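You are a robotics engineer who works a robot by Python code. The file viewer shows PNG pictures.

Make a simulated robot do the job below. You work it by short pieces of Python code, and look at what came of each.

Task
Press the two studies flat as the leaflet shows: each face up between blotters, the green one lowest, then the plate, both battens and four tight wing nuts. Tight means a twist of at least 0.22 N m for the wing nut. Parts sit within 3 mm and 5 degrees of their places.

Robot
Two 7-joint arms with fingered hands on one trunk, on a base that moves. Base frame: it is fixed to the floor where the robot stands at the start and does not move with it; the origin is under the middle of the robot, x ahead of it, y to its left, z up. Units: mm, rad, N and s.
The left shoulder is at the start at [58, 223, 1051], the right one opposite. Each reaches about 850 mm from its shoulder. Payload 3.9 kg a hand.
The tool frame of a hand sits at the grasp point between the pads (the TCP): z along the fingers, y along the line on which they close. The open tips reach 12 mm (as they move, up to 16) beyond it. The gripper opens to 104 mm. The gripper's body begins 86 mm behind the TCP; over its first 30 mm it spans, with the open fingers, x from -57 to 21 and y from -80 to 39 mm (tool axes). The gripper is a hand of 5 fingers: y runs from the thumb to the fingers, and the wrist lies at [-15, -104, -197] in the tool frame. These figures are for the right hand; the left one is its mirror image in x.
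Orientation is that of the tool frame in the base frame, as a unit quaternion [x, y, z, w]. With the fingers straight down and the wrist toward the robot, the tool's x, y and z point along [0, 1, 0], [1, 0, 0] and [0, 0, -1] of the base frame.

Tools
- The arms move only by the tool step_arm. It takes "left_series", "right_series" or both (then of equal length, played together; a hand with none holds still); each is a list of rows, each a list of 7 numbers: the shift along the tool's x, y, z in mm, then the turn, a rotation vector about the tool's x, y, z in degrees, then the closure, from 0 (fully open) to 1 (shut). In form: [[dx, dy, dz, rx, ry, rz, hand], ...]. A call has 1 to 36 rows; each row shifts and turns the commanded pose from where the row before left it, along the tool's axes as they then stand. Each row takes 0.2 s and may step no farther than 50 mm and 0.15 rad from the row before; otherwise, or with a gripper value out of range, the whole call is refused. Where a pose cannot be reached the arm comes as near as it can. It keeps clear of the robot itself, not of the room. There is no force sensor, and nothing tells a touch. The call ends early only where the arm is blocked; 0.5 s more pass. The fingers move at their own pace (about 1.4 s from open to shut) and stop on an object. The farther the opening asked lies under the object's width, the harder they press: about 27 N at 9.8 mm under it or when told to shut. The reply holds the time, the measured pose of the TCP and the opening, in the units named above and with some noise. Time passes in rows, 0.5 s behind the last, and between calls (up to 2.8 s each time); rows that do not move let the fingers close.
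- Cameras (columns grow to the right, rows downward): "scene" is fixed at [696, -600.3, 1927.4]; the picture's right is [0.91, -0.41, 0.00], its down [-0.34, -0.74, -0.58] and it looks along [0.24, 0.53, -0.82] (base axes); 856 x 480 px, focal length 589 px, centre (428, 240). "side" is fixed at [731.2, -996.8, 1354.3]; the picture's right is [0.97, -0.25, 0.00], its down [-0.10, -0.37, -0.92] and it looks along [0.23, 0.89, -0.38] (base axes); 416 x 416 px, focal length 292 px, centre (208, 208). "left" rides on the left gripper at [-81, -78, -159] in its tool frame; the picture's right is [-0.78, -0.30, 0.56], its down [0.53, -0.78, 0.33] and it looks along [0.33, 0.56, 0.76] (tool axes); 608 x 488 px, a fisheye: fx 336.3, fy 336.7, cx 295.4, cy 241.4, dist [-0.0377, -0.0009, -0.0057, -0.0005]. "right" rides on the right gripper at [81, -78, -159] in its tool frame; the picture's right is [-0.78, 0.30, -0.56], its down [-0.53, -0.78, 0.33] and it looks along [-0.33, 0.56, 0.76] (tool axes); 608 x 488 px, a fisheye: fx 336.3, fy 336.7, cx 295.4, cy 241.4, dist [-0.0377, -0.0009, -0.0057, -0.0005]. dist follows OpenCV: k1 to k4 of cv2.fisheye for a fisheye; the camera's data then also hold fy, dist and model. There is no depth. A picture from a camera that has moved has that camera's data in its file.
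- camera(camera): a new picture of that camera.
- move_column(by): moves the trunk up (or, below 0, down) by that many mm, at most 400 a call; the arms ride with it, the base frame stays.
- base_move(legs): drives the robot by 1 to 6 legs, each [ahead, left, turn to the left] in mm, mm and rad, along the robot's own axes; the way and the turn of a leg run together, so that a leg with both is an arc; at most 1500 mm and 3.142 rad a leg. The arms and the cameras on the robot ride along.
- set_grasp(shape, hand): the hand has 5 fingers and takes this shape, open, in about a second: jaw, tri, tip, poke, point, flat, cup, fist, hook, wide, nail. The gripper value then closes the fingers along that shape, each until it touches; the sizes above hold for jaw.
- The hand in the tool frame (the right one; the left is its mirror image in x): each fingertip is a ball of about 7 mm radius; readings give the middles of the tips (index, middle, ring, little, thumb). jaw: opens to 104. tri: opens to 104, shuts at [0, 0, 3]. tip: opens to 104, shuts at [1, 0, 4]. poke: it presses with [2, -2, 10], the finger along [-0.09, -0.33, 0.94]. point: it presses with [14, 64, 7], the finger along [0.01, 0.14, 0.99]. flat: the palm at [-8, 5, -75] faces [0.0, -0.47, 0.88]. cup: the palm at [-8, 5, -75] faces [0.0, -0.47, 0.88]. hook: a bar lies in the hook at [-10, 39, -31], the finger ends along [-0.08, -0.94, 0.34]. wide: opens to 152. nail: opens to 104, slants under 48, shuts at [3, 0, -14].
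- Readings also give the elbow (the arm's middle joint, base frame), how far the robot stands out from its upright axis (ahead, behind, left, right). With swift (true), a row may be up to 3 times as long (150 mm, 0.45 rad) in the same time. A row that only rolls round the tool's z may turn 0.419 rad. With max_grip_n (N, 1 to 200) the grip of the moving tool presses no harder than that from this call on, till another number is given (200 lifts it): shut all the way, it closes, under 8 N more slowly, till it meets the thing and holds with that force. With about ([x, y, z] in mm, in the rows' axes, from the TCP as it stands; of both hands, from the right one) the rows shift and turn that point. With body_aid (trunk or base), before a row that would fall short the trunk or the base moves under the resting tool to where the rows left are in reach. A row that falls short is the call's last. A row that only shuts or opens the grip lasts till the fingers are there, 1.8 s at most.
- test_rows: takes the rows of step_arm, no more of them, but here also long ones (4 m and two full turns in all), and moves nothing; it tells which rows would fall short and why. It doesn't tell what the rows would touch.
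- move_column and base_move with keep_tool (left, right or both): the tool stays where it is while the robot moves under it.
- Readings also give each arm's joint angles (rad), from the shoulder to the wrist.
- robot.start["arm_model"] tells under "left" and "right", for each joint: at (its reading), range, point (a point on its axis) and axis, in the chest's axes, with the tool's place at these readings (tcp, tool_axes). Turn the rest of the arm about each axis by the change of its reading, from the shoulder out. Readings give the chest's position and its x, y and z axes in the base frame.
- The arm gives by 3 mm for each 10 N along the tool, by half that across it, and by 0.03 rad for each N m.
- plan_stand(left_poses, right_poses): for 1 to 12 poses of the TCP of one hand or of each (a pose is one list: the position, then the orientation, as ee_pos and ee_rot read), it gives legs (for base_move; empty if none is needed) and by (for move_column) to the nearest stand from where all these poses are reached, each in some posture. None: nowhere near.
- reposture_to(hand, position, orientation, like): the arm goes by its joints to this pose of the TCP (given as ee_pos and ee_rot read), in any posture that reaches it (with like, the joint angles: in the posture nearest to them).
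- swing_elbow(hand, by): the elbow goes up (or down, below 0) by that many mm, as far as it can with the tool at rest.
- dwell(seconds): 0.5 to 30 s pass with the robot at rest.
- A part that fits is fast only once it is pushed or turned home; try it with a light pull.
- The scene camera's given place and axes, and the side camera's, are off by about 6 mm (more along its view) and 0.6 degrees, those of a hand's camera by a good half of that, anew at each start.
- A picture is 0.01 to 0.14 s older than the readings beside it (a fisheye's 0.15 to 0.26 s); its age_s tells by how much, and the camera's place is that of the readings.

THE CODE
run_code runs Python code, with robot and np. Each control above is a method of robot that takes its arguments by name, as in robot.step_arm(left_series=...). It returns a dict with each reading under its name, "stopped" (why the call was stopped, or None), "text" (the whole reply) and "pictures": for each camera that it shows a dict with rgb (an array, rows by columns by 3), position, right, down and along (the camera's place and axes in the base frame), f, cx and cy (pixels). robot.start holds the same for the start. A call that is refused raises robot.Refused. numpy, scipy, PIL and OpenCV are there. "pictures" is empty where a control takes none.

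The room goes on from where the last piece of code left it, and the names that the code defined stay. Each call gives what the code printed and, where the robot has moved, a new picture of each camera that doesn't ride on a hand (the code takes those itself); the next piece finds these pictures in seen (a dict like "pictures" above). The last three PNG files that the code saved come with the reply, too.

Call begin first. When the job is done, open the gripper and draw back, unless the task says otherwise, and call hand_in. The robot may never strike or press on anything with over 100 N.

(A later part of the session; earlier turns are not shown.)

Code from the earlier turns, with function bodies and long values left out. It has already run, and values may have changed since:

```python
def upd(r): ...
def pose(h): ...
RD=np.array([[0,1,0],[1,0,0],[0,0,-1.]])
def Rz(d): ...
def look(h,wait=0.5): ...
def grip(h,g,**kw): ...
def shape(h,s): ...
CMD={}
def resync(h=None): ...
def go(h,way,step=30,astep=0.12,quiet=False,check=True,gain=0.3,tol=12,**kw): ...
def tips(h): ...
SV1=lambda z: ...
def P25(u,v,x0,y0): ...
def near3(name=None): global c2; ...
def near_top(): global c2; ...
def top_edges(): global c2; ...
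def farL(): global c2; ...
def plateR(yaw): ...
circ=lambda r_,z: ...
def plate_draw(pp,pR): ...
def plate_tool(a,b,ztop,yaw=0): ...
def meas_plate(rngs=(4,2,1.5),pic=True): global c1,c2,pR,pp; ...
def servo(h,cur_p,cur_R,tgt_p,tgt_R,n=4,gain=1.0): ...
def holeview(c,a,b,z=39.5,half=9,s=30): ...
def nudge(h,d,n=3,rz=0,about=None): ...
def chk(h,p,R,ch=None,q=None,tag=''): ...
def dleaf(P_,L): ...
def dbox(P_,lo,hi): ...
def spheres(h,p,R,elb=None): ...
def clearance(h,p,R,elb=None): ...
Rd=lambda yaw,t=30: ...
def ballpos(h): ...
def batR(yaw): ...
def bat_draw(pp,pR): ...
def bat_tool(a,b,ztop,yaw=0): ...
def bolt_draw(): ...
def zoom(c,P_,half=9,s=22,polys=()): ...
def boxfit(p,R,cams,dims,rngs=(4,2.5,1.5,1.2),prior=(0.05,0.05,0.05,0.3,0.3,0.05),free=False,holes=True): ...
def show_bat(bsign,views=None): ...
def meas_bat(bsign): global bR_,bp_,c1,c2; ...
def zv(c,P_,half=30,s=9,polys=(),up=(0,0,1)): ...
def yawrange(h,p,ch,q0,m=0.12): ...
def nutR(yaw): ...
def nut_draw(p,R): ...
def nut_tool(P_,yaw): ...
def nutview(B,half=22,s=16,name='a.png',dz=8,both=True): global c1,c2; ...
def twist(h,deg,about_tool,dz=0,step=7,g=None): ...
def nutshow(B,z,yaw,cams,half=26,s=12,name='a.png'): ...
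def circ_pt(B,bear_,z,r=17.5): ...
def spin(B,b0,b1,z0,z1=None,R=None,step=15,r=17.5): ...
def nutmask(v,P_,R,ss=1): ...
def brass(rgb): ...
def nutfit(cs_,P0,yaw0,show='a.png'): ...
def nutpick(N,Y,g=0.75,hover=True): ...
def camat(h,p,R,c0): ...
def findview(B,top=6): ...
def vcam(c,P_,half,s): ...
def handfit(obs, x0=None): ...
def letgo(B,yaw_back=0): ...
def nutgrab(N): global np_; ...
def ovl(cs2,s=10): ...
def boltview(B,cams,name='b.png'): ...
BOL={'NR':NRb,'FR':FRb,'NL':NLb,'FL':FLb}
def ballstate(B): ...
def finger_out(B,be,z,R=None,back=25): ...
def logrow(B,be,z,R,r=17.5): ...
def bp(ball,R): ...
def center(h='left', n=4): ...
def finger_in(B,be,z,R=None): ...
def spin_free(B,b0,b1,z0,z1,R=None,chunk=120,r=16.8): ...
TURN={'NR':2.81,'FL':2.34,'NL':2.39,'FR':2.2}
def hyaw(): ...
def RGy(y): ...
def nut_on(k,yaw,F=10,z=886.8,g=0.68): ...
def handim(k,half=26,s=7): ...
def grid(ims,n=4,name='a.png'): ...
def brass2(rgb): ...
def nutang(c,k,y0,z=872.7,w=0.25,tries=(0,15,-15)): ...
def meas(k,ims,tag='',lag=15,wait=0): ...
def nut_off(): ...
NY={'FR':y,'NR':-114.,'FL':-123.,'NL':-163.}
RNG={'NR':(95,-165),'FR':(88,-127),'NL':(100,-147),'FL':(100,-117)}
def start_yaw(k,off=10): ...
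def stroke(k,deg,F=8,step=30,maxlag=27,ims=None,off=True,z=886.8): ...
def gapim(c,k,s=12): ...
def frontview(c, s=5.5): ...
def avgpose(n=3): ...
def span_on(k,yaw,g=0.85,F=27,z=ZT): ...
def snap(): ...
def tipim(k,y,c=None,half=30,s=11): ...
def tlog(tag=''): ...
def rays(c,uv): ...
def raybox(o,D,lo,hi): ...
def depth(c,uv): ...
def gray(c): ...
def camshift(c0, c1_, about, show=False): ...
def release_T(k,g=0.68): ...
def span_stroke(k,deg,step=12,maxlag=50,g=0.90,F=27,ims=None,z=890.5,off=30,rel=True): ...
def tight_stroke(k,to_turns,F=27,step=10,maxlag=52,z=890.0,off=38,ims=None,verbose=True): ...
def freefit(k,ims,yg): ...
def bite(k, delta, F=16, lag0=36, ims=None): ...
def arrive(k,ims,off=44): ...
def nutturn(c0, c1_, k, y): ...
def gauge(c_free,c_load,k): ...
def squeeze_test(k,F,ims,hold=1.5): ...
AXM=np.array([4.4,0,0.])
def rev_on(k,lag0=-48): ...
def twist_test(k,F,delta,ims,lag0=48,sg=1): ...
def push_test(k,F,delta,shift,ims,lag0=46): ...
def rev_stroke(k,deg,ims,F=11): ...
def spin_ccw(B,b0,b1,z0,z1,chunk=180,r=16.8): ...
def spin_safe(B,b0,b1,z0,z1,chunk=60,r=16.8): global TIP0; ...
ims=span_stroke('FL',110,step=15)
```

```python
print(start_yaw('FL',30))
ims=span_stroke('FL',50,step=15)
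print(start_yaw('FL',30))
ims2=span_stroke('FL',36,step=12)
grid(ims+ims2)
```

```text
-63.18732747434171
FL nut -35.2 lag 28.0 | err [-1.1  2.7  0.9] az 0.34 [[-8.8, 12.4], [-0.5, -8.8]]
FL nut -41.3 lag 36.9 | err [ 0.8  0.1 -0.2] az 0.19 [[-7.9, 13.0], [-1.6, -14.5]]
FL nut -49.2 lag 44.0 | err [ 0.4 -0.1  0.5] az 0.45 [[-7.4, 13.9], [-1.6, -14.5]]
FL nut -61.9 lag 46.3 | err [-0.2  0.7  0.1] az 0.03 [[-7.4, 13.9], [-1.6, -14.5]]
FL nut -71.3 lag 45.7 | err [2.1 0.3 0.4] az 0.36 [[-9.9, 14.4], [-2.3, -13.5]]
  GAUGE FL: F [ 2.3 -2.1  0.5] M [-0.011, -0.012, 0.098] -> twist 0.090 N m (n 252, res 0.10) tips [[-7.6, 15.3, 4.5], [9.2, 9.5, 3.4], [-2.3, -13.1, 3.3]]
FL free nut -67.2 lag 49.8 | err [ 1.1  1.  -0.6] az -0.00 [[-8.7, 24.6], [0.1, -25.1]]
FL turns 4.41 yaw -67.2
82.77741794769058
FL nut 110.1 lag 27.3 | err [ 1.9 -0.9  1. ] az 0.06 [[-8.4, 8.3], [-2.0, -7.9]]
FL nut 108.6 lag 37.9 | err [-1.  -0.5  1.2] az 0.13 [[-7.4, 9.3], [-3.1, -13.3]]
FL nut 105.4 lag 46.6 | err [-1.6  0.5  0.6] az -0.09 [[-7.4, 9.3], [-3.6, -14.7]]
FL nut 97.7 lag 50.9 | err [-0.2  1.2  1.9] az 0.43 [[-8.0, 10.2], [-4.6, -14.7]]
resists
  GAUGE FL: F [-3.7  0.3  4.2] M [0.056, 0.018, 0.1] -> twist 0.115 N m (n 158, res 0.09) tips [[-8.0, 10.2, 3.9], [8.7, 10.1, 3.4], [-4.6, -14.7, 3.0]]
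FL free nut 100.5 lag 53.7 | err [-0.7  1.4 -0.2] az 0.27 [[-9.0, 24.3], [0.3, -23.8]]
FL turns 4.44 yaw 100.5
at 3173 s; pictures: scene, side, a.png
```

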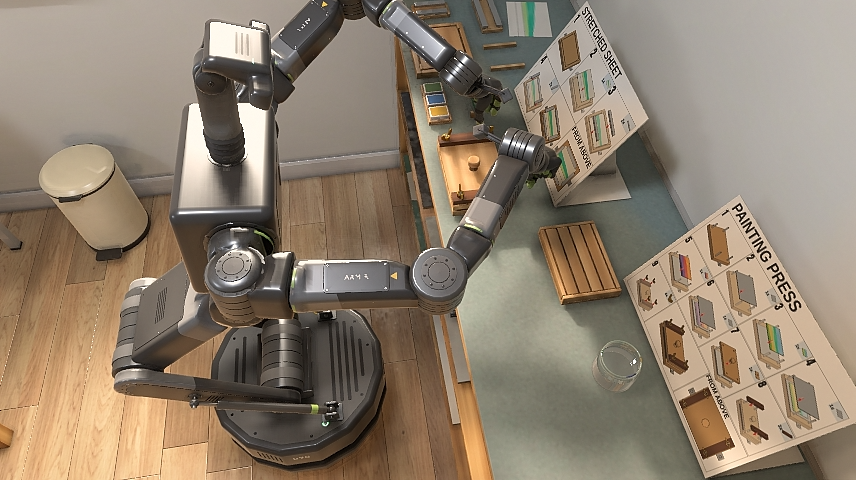

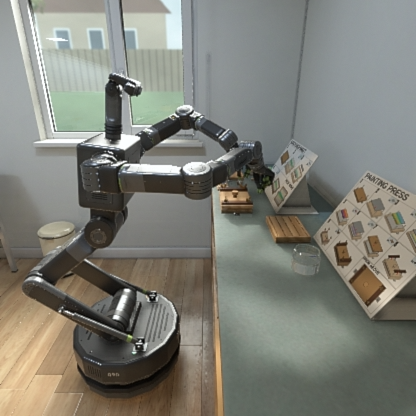

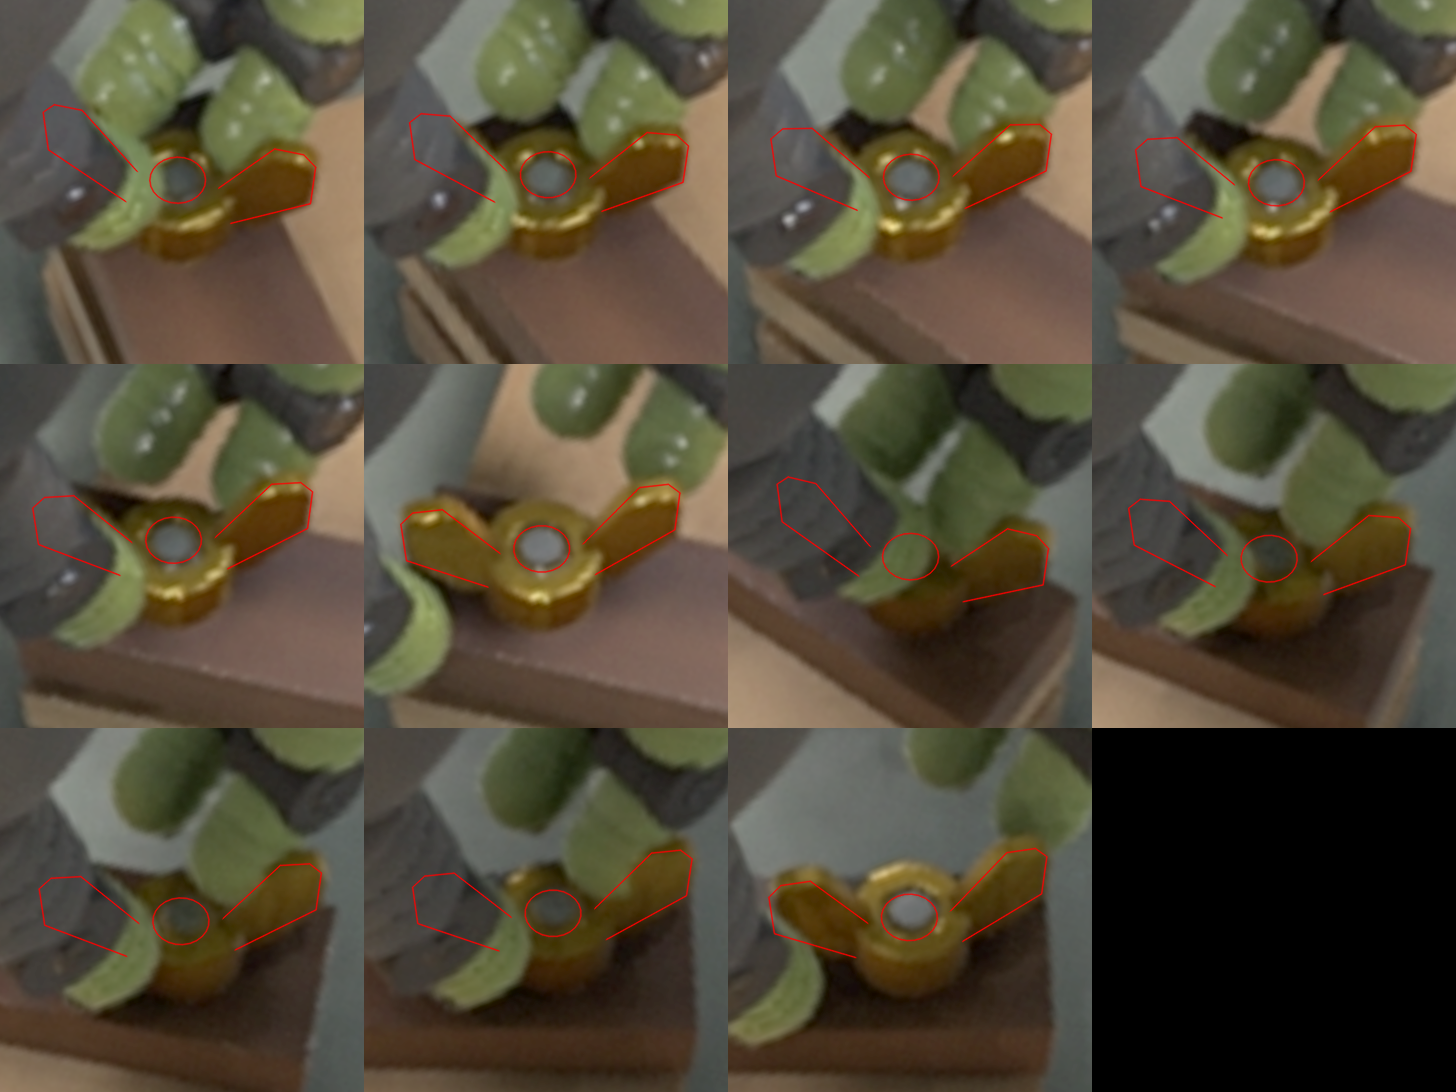

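```python
ims=[]
arrive('FL',ims,off=44)
for i in range(4):
    Tn,mv=bite('FL',18,F=12,lag0=43,ims=ims)
    if Tn>0.42 or mv<3: break
print(TURN['FL'],NY['FL'])
grid(ims)
```

```text
FL found at 100.8 (kept 100.5)
  GAUGE FL: F [-2.8  1.8 -1.5] M [0.018, -0.013, 0.194] -> twist 0.194 N m (n 137, res 0.09) tips [[-8.8, 12.1, 4.5], [9.7, -2.3, 0.1], [-2.9, -12.5, 2.3]]
FL moved 19.5 end lag 41.5 T 0.194
  GAUGE FL: F [ 0.1 -1.8  1.3] M [0.009, -0.02, 0.245] -> twist 0.248 N m (n 148, res 0.07) tips [[-9.5, 12.8, 6.0], [8.5, -0.7, 0.2], [-1.8, -13.0, 2.5]]
FL moved 14.7 end lag 46.3 T 0.248
  GAUGE FL: F [-3.4  0.7  0.9] M [0.01, 0.011, 0.239] -> twist 0.254 N m (n 143, res 0.04) tips [[-8.2, 13.9, 3.6], [9.1, -0.8, -0.1], [-2.9, -13.4, 4.2]]
FL moved 6.9 end lag 54.1 T 0.254
  GAUGE FL: F [0.5 0.8 1.6] M [0.01, -0.033, 0.28] -> twist 0.277 N m (n 157, res 0.06) tips [[-9.3, 11.7, 4.7], [8.7, -2.2, -0.4], [-3.1, -12.9, 3.0]]
FL moved 8.5 end lag 52.5 T 0.277
4.578003615717774 51.31869834160174
at 3210 s; pictures: scene, side, a.png
```

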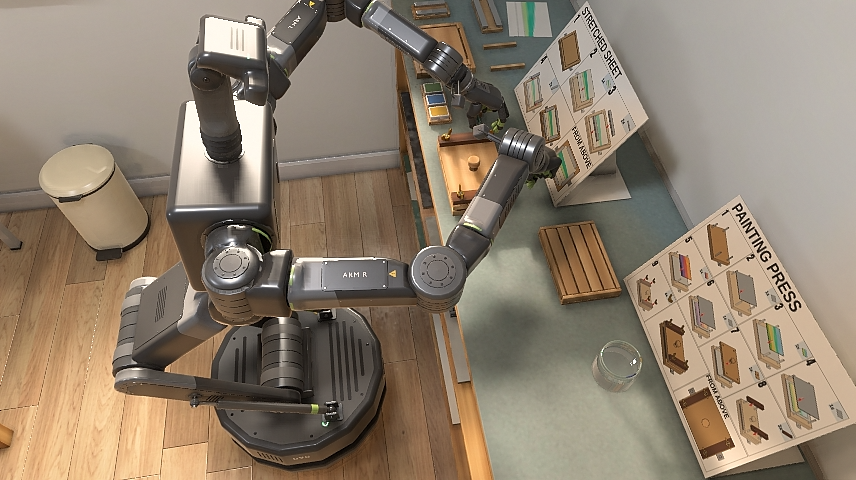

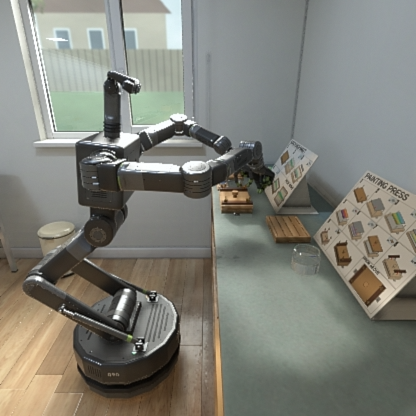

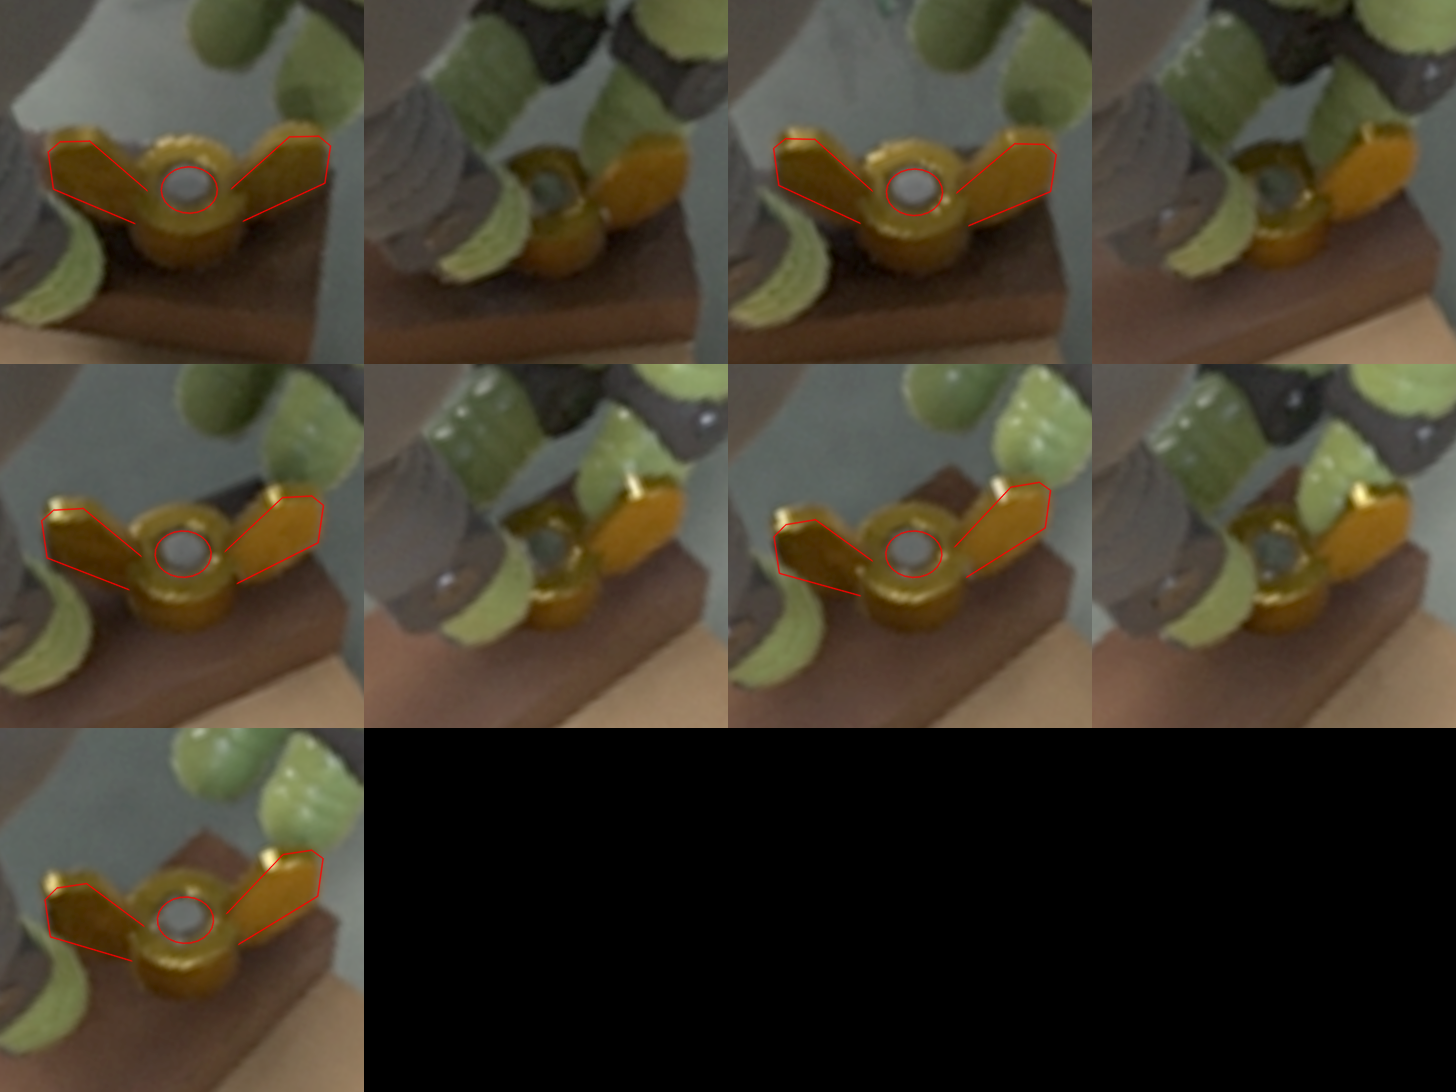

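```python
ims=[]
for i in range(4):
    Tn,mv=bite('FL',16,F=17,lag0=44,ims=ims)
    if Tn>0.44 or mv<2: break
print(TURN['FL'],NY['FL'])
grid(ims)
```

```text
GAUGE FL: F [-1.3  4.9  0.8] M [-0.001, -0.008, 0.439] -> twist 0.456 N m (n 172, res 0.06) tips [[-9.3, 11.7, 5.4], [9.1, -4.4, -1.5], [-4.0, -12.2, 2.4]]
FL moved 10.1 end lag 49.9 T 0.456
4.606184642536729 41.17352868677779
at 3218 s; pictures: scene, side, a.png
```

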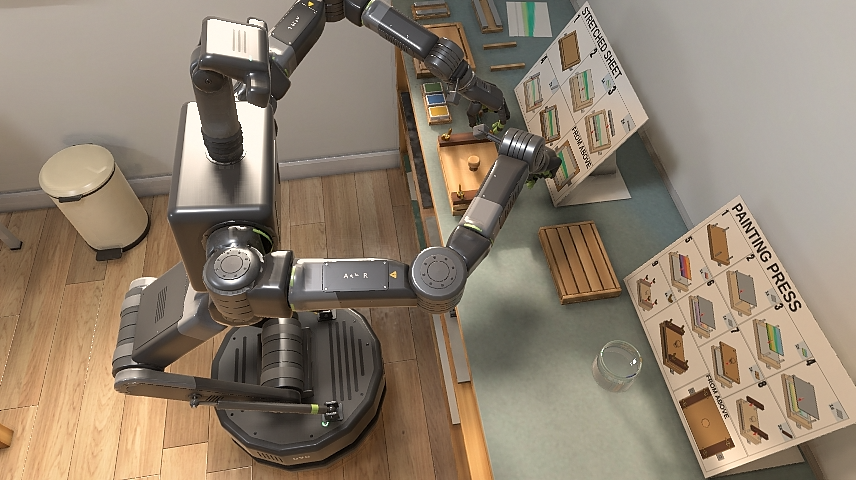

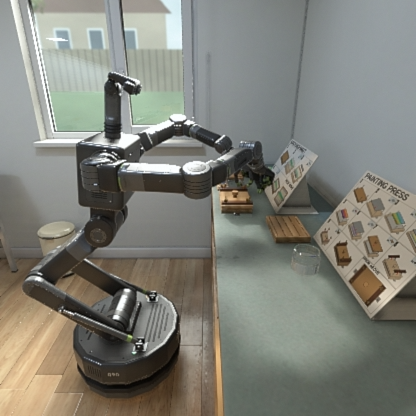

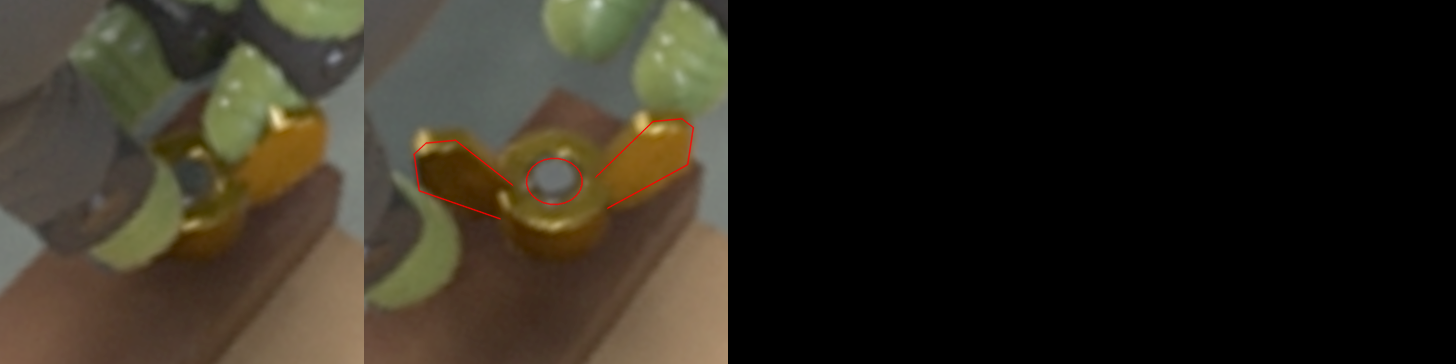

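```python
ims=[]
Tn,mv=twist_test('FL',17,10,ims)
Tn,mv=twist_test('FL',17,14,ims,lag0=46)
print(TURN['FL'],NY['FL'])
grid(ims)
```

```text
FL F 17 d 10 twist 0.423 side [-6.2  6.2  1.1] Mxy [-0.01, 0.04] nut turned 3.3 deg -> 37.9 [[-7.6, 13.9], [9.4, -5.6], [-3.4, -10.9]]
FL F 17 d 14 twist 0.425 side [-5.1  6.7 -2.3] Mxy [0.02, 0.06] nut turned 6.5 deg -> 31.4 [[-8.6, 13.2], [10.4, -5.1], [-5.1, -12.2]]
4.633296373497169 31.413305541019525
at 3237 s; pictures: scene, side, a.png
```

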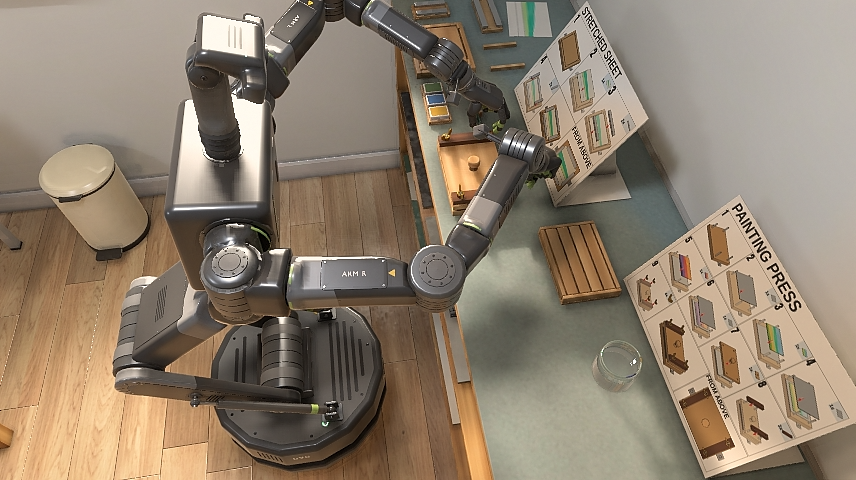

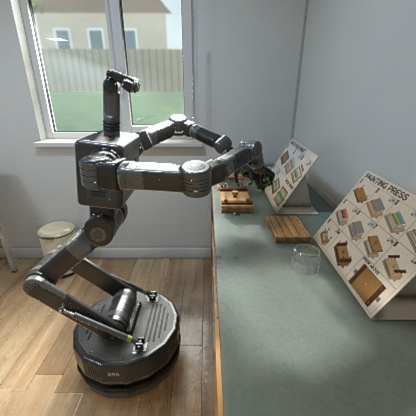

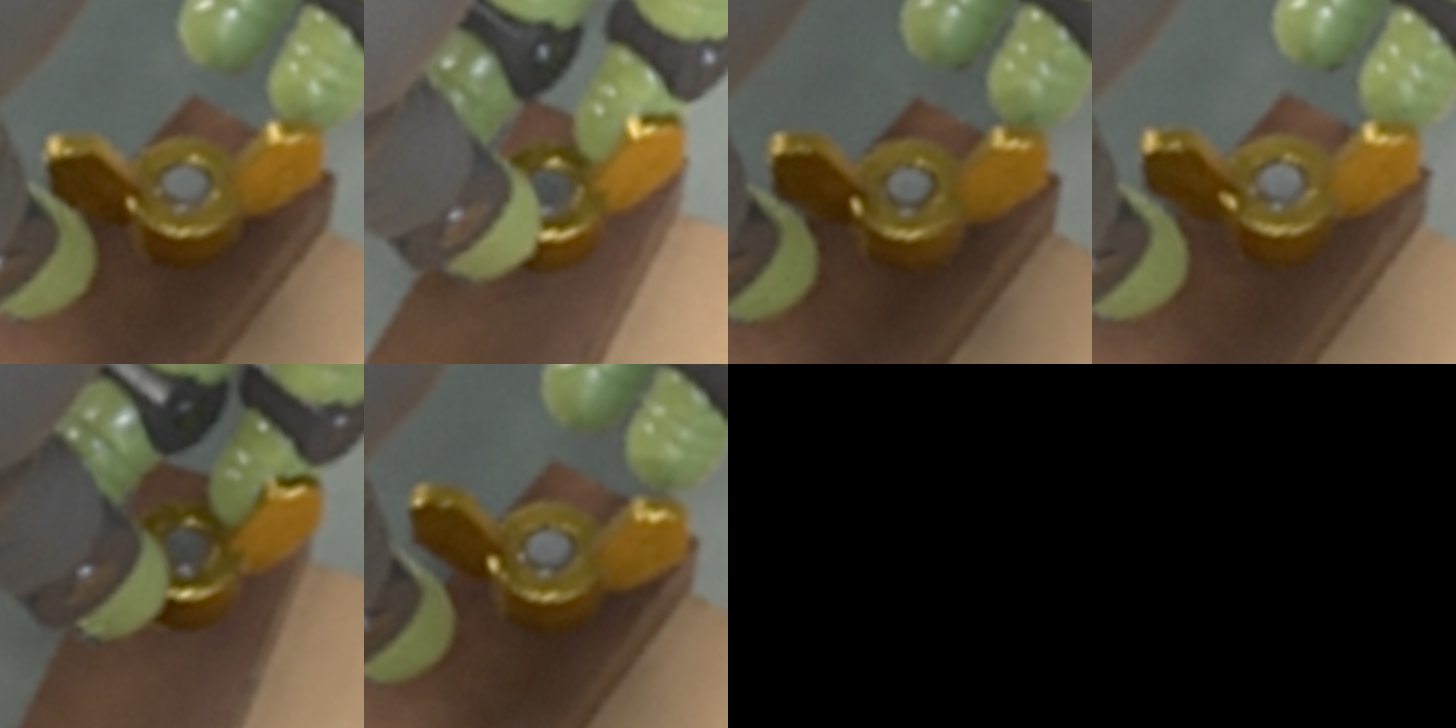

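```python
nudge('left',[0,0,45],n=3)
resync('right')
go('right',[(np.array([1175.,410.,962.]),Rz(45)@RD),(np.array([1099.,255.,962.]),Rz(35)@RD),(np.array([1099.,255.,925.]),Rz(35)@RD)])
print(hyaw(),NY['NR'])
B=BOL['NR']; ims=[]
yw=NY['NR']+48; tgt=np.array([B[0],B[1],935.])-RGy(yw)@AXM
p,R=CMD['left']
go('left',[(p+[0,0,10],R),(tgt+[0,0,10],RGy(yw)),(tgt,RGy(yw))],gain=0)
print(center())
cr=look('right',0.5); cl=look('left',0)
nutshow(B,31.4,NY['NR'],[cr,cl])
```

```text
right at [1099.4  255.7  928. ] err [0.4 0.7 3. ] aerr [-0.3 -0.   0. ] open 0.0
-8.081369446862789 -1.90600369151954
left at [1043.6  453.9  935.4] err [0.5 1.3 0.4] aerr [ 0.  -0.2 -0.2] open 31.8
[-0.5  0.4  0.3]
at 3247 s; pictures: scene, side, a.png
```

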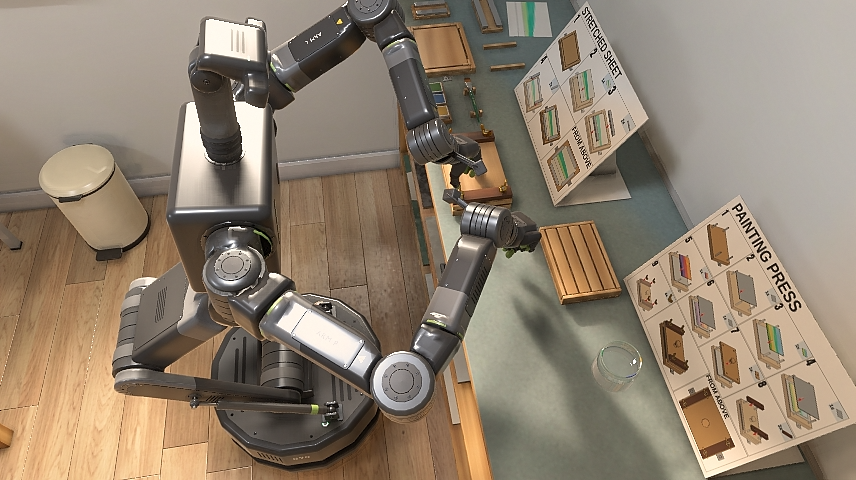

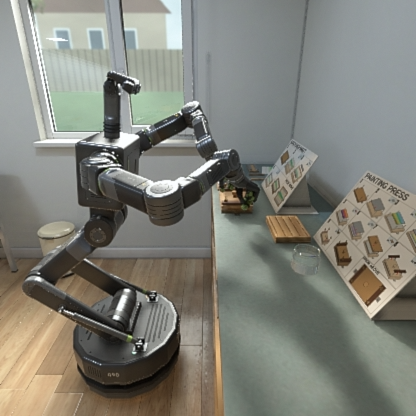

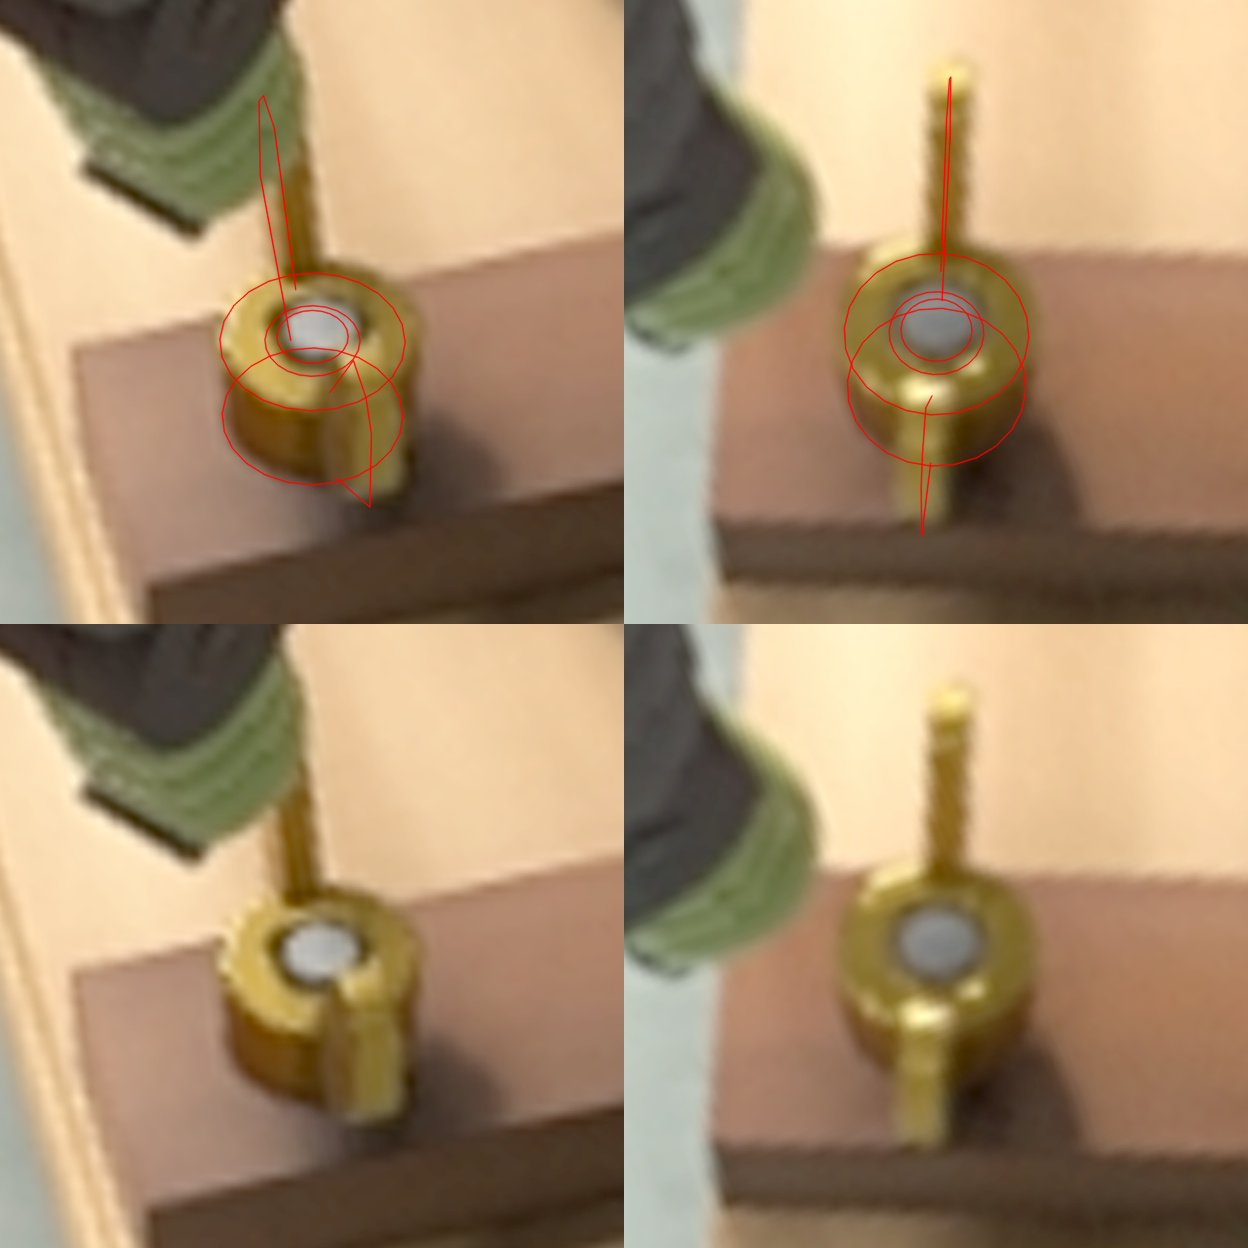

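```python
tgt=np.array([B[0],B[1],889.8])-RGy(hyaw())@AXM
go('left',[(tgt,RGy(hyaw()),0.68,4)],gain=0,quiet=True)
ims=[]
Tn,mv=twist_test('NR',14,8,ims,lag0=46,sg=-1)
if abs(mv)<2: Tn,mv=twist_test('NR',17,12,ims,lag0=46,sg=-1)
grid(ims)
```

```text
NR F 14 d -8 twist -0.315 side [ -2.4 -12.8  -0.8] Mxy [-0.06, -0.02] nut turned -3.1 deg -> 1.2 [[-6.9, 1.0], [8.9, 14.0], [2.5, -11.0]]
at 3257 s; pictures: scene, side, a.png
```

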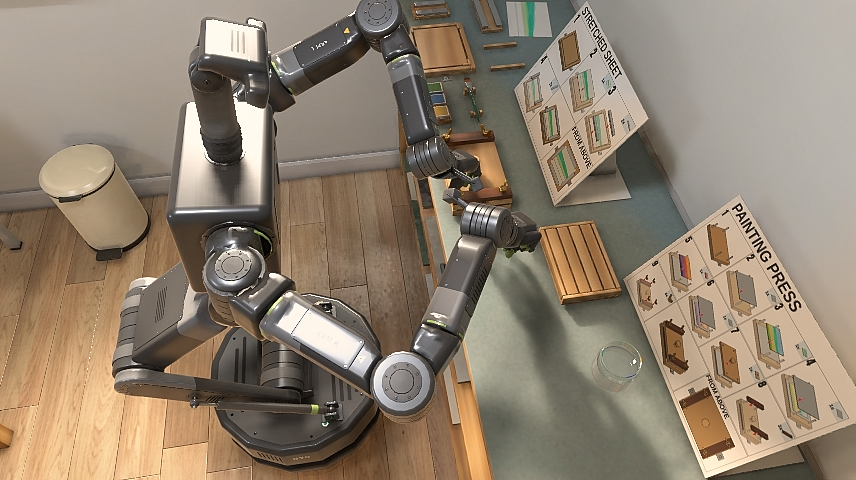

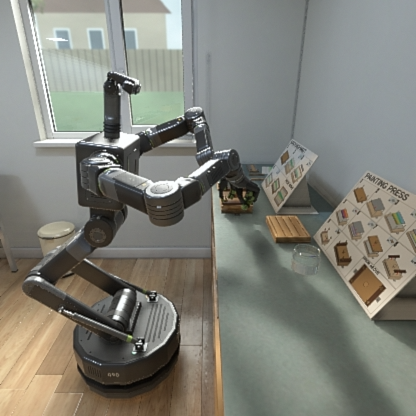

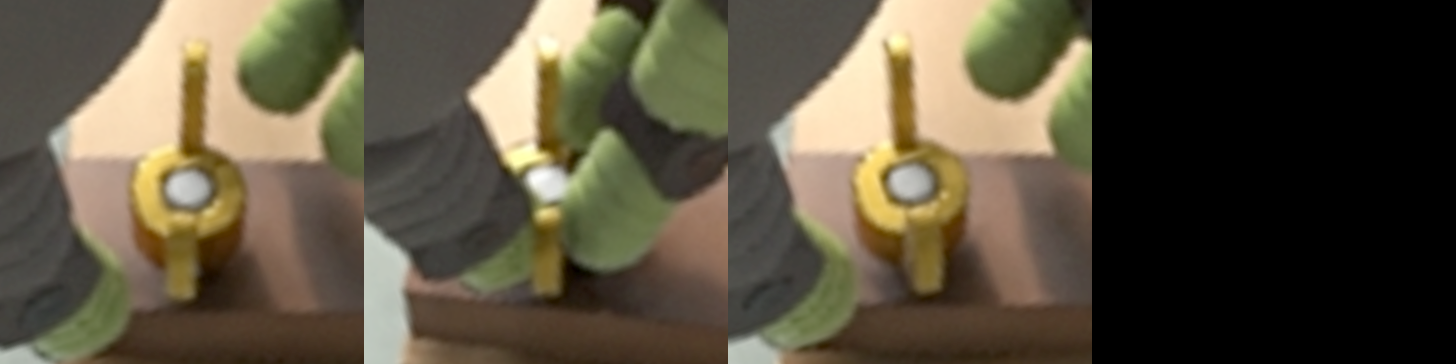

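```python
ims=[]
y=freefit('NR',ims,5); print(y); TURN['NR']+=(NY['NR']-y)/360; NY['NR']=y
nudge('left',[0,0,42],n=3)
rev_stroke('NR',70,ims,F=12)
grid(ims); print(TURN,NY)
```

```text
7.3644983098400525
  GAUGE NR: F [-1.3 -4.5  4.7] M [-0.044, -0.046, -0.038] -> twist -0.029 N m (n 182, res 0.14) tips [[-9.2, -1.9, 3.3], [8.6, 9.4, 3.8], [-1.1, -12.1, 3.4]]
NR backed 79.3 -> yaw -93.3 turns 4.24
{'NR': np.float64(4.236441842122012), 'FL': np.float64(4.633296373497169), 'NL': np.float64(4.5479285903312245), 'FR': np.float64(4.641532483342661)} {'FR': -31.735117505426928, 'NR': -93.29283146808051, 'FL': np.float64(31.413305541019525), 'NL': np.float64(140.14570748075946)}
at 3279 s; pictures: scene, side, a.png
```

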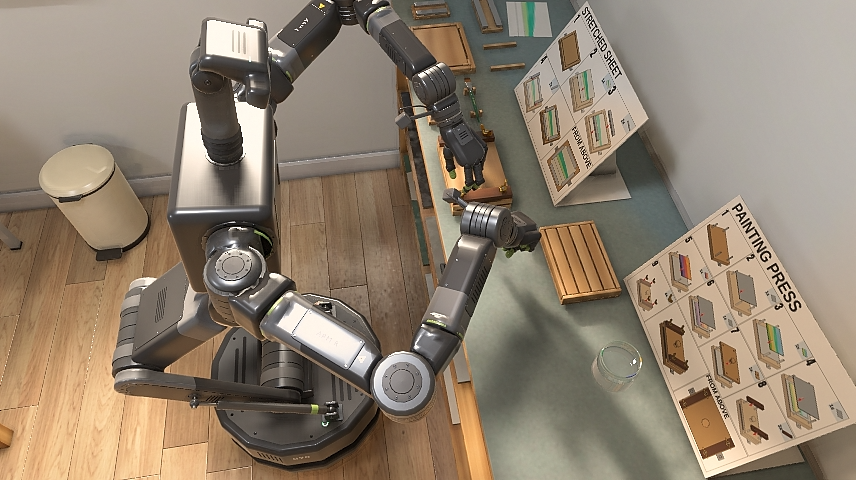

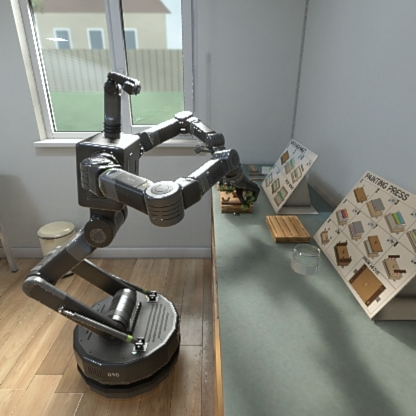

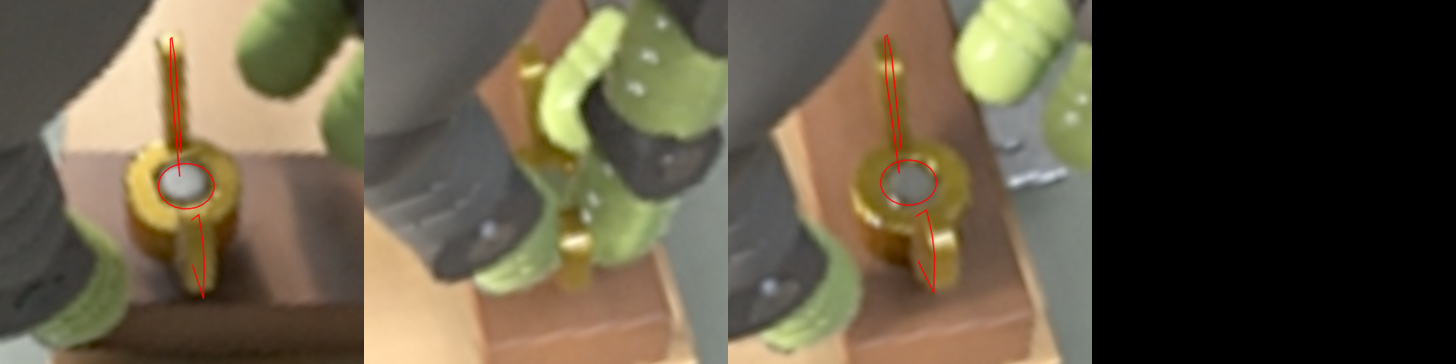

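```python
TURN['NR']=4.259
def stroke_ccw(k,F=8,end=90,ims=None,off=True,step=60):
    ims=[] if ims is None else ims
    yb=NY[k]
    while yb-180>=RNG[k][1]+5: yb-=180
    while yb<RNG[k][1]+5: yb+=180
    z=886.6+max(0,4-TURN[k])*0.62
    nut_on(k,yb+8,F=F,z=z); upd(robot.dwell(seconds=0.5)); y=yb
    while hyaw()<end-1:
        d=min(step,end-hyaw()); twist('left',d,[0,0,11],dz=d/360*1.25,step=7.5)
        c=look('left',0); y,im=nutang(c,k,hyaw()-17); er=pose('left')[0]-CMD['left'][0]
        if hyaw()-y>32 or np.linalg.norm(er)>4: print('resists',hyaw(),y,er); ims.append(im); raise RuntimeError('resists')
    if off:
        grip('left',0.68); c=look('left',0.5); y,im=nutang(c,k,y,w=1.0); nudge('left',[0,0,40],n=3)
    ims.append(im); NY[k]=y; TURN[k]+=(yb-y)/360; print(k,'turns %.2f'%TURN[k],'yaw',round(y,1),er)
    return ims
ims=[]
for i in range(3): stroke_ccw('NR',ims=ims)
grid(ims)
```

```text
on NR [0.3 0.8 0.4] [ 0.1 -1.5 -0.9]
NR turns 3.81 yaw 67.4 [ 1.  -1.3  1.8]
on NR [0.2 0.5 1.6] [ 0.5 -0.2 -1.3]
resists 15.374621736016284 -8.880977333510081 [ 0.5 -1.5  4.3]
Traceback (most recent call last):
  File "code319", line 18, in <module>
    for i in range(3): stroke_ccw('NR',ims=ims)
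                       ~~~~~~~~~~^^^^^^^^^^^^^^
  File "code319", line 12, in stroke_ccw
    if hyaw()-y>32 or np.linalg.norm(er)>4: print('resists',hyaw(),y,er); ims.append(im); raise RuntimeError('resists')
                                                                                          ^^^^^^^^^^^^^^^^^^^^^^^^^^^^^
RuntimeError: resists
at 3311 s; pictures: scene, side
```

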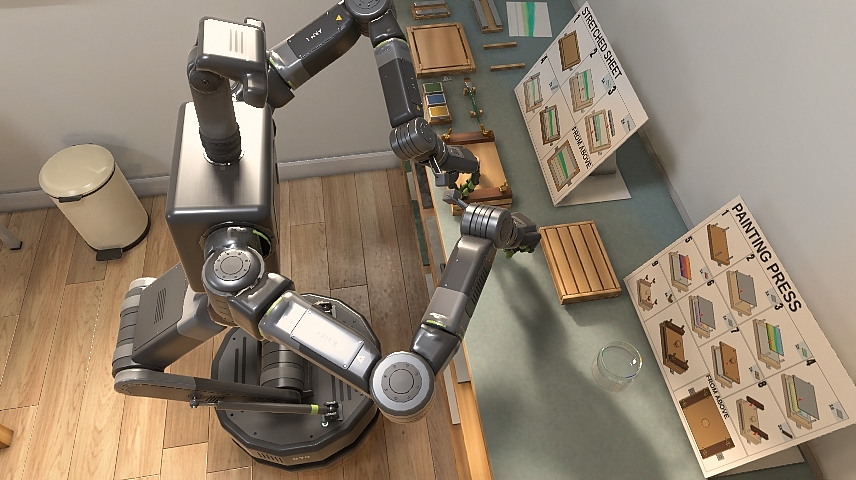

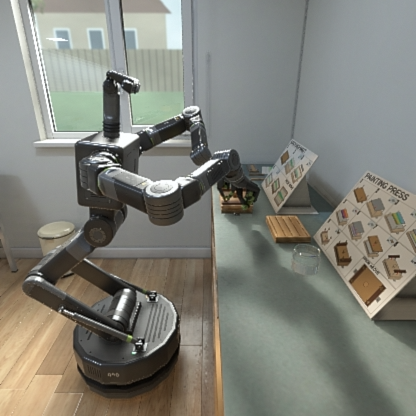

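```python
cr=look('right',0.5); cl=look('left',0); print(pose('left')[0]-CMD['left'][0],pose('left')[0],tips('left')[[0,1,4]].tolist())
ims=[zv(c,B+[0,0,2],half=26,s=7) for c in (cl,cr)]
grip('left',0.68); cr=look('right',0.5); cl=look('left',0); print(pose('left')[0]-CMD['left'][0])
y,im=nutang(cl,'NR',-8,w=1.0); print(y); ims+=[im,zv(cr,B+[0,0,2],half=26,s=7)]
nudge('left',[0,0,40],n=3); print(pose('left')[0]-CMD['left'][0])
grid(ims)
```

```text
[ 1.2 -1.5  4.1] [1040.7  453.8  891.2] [[-8.2, 8.6, 1.8], [8.6, 10.6, 3.5], [1.9, -6.9, 1.5]]
[0.9 0.9 0.2]
-13.926347278948242
[ 0.3  1.3 -0.3]
at 3315 s; pictures: scene, side, a.png
```

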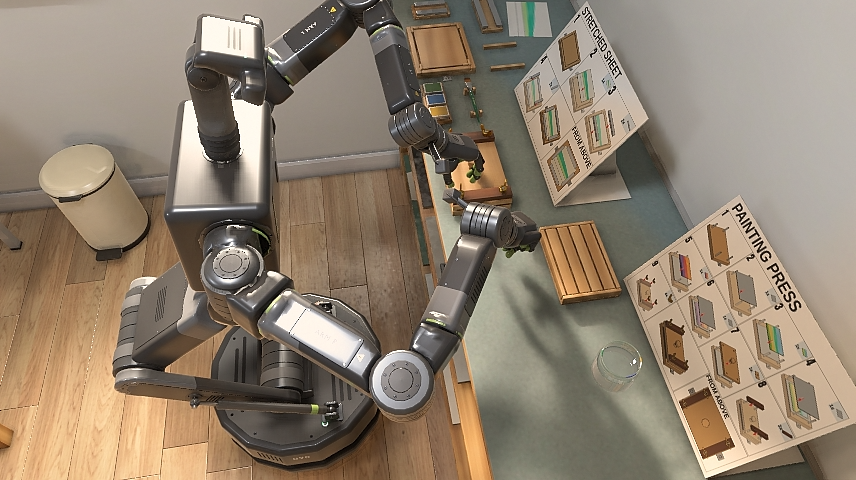

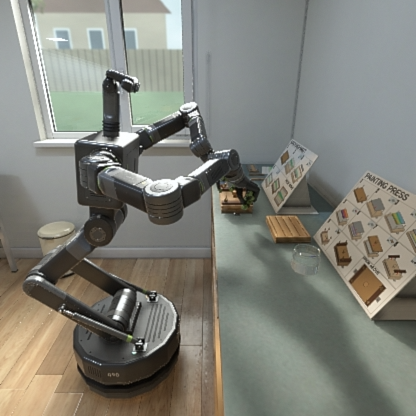

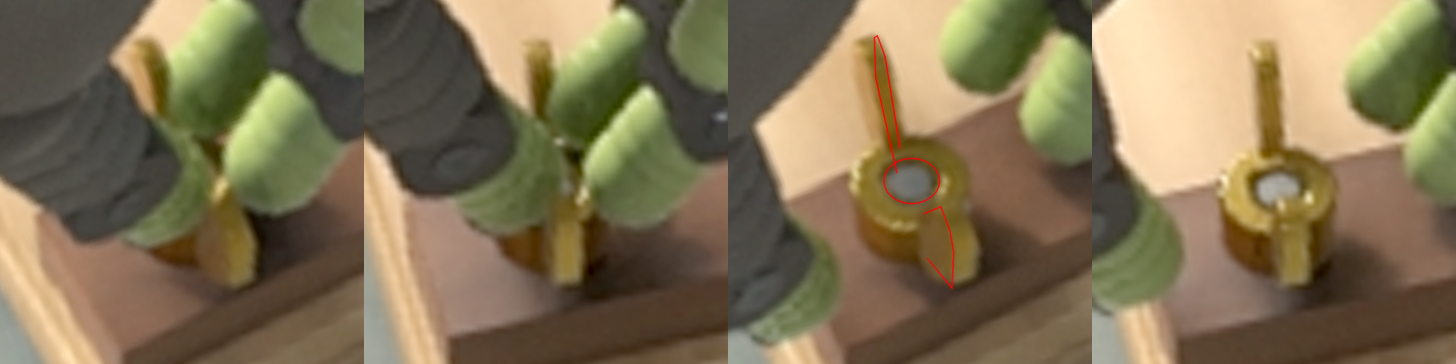

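```python
NY['NR']=-12.; TURN['NR']=3.533
def stroke_ccw(k,F=6,end=90,ims=None,off=True,step=60):
    ims=[] if ims is None else ims
    yb=NY[k]
    while yb-180>=RNG[k][1]+5: yb-=180
    while yb<RNG[k][1]+5: yb+=180
    z=max(885.8,839.5+37-1.25*TURN[k]+12.7)
    nut_on(k,yb+6,F=F,z=z); upd(robot.dwell(seconds=0.7)); y=yb; ok=True
    while hyaw()<end-1:
        d=min(step,end-hyaw()); twist('left',d,[0,0,11],dz=d/360*1.25,step=7.5)
        c=look('left',0); y,im=nutang(c,k,hyaw()-17); er=pose('left')[0]-CMD['left'][0]
        if hyaw()-y>32 or np.linalg.norm(er)>4: print('resists',hyaw(),y,er); ok=False; break
    ims.append(im)
    if off:
        grip('left',0.68); c=look('left',0.5); y,im=nutang(c,k,y,w=1.0); nudge('left',[0,0,40],n=3)
    NY[k]=y; TURN[k]+=(yb-y)/360; print(k,'turns %.2f'%TURN[k],'yaw',round(y,1),er)
    return ok
ims=[]
for i in range(4):
    if not stroke_ccw('NR',ims=ims): break
grid(ims)
```

```text
on NR [-2.4  1.2  0.6] [ 1.   1.4 -0.2]
NR turns 3.32 yaw 66.3 [-0.6 -1.5 -0.3]
on NR [ 1.4 -0.9  0.6] [-1.1 -0.9 -0.3]
NR turns 2.82 yaw 64.4 [ 0.9  0.1 -0.1]
on NR [ 1.5  0.2 -1.1] [-0.1 -0.4  0.8]
NR turns 2.31 yaw 67.8 [ 1.8 -0.2  1. ]
on NR [-0.8 -1.2 -0.6] [0.4 0.7 0. ]
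NR turns 1.82 yaw 66.4 [ 0.8  0.2 -0.3]
at 3399 s; pictures: scene, side, a.png
```

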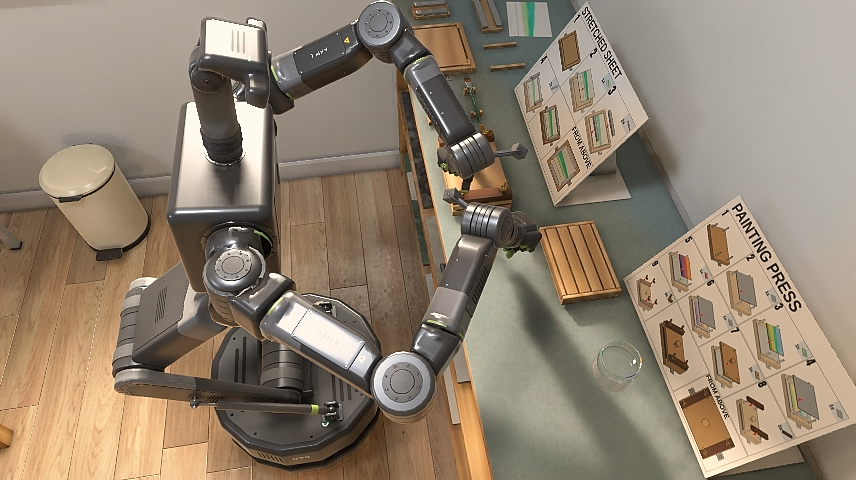

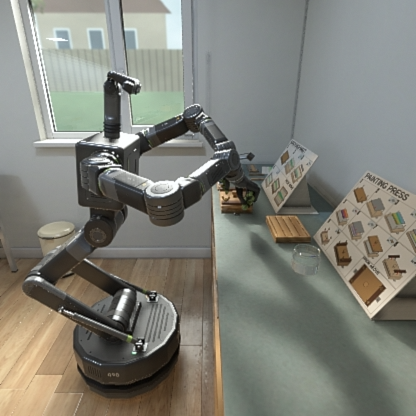

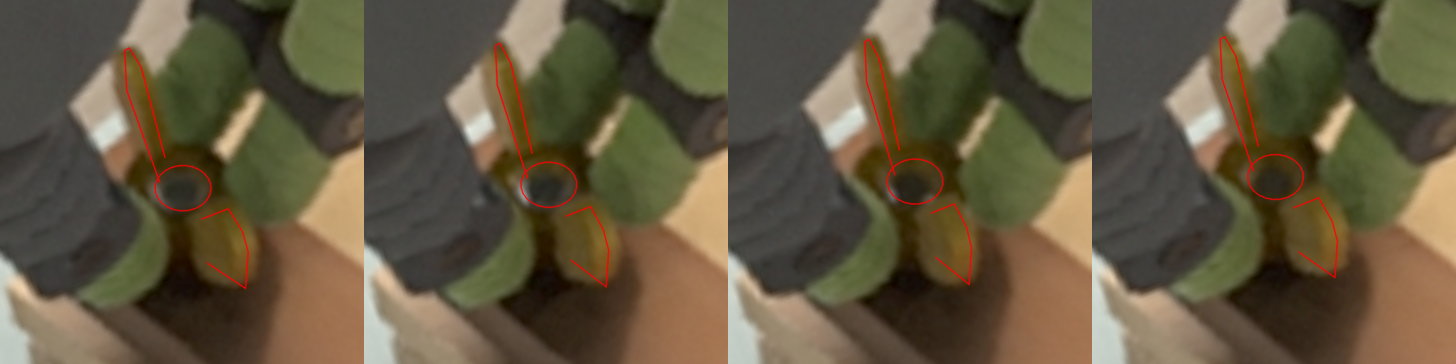

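```python
ims=[]
for i in range(3):
    if not stroke_ccw('NR',ims=ims,F=7): break
twist('left',-130,[0,0,0],step=8)
cr=look('right',0.5); cl=look('left',0)
nutshow(B,37-1.25*TURN['NR'],NY['NR'],[cr,cl])
```

```text
on NR [ 1.5 -1.6  0.3] [-0.4 -0.5 -1.5]
NR turns 1.30 yaw 71.3 [ 1.9  0.4 -0.6]
on NR [ 0.  -0.2  0.1] [ 0.4 -0.6 -1.8]
NR turns 0.81 yaw 68.9 [-0.   0.6 -0.2]
on NR [ 0.8  0.5 -0.1] [ 0.6 -0.  -0.6]
NR turns 0.31 yaw 66.8 [ 0.9 -1.3  0.4]
at 3473 s; pictures: scene, side, a.png
```

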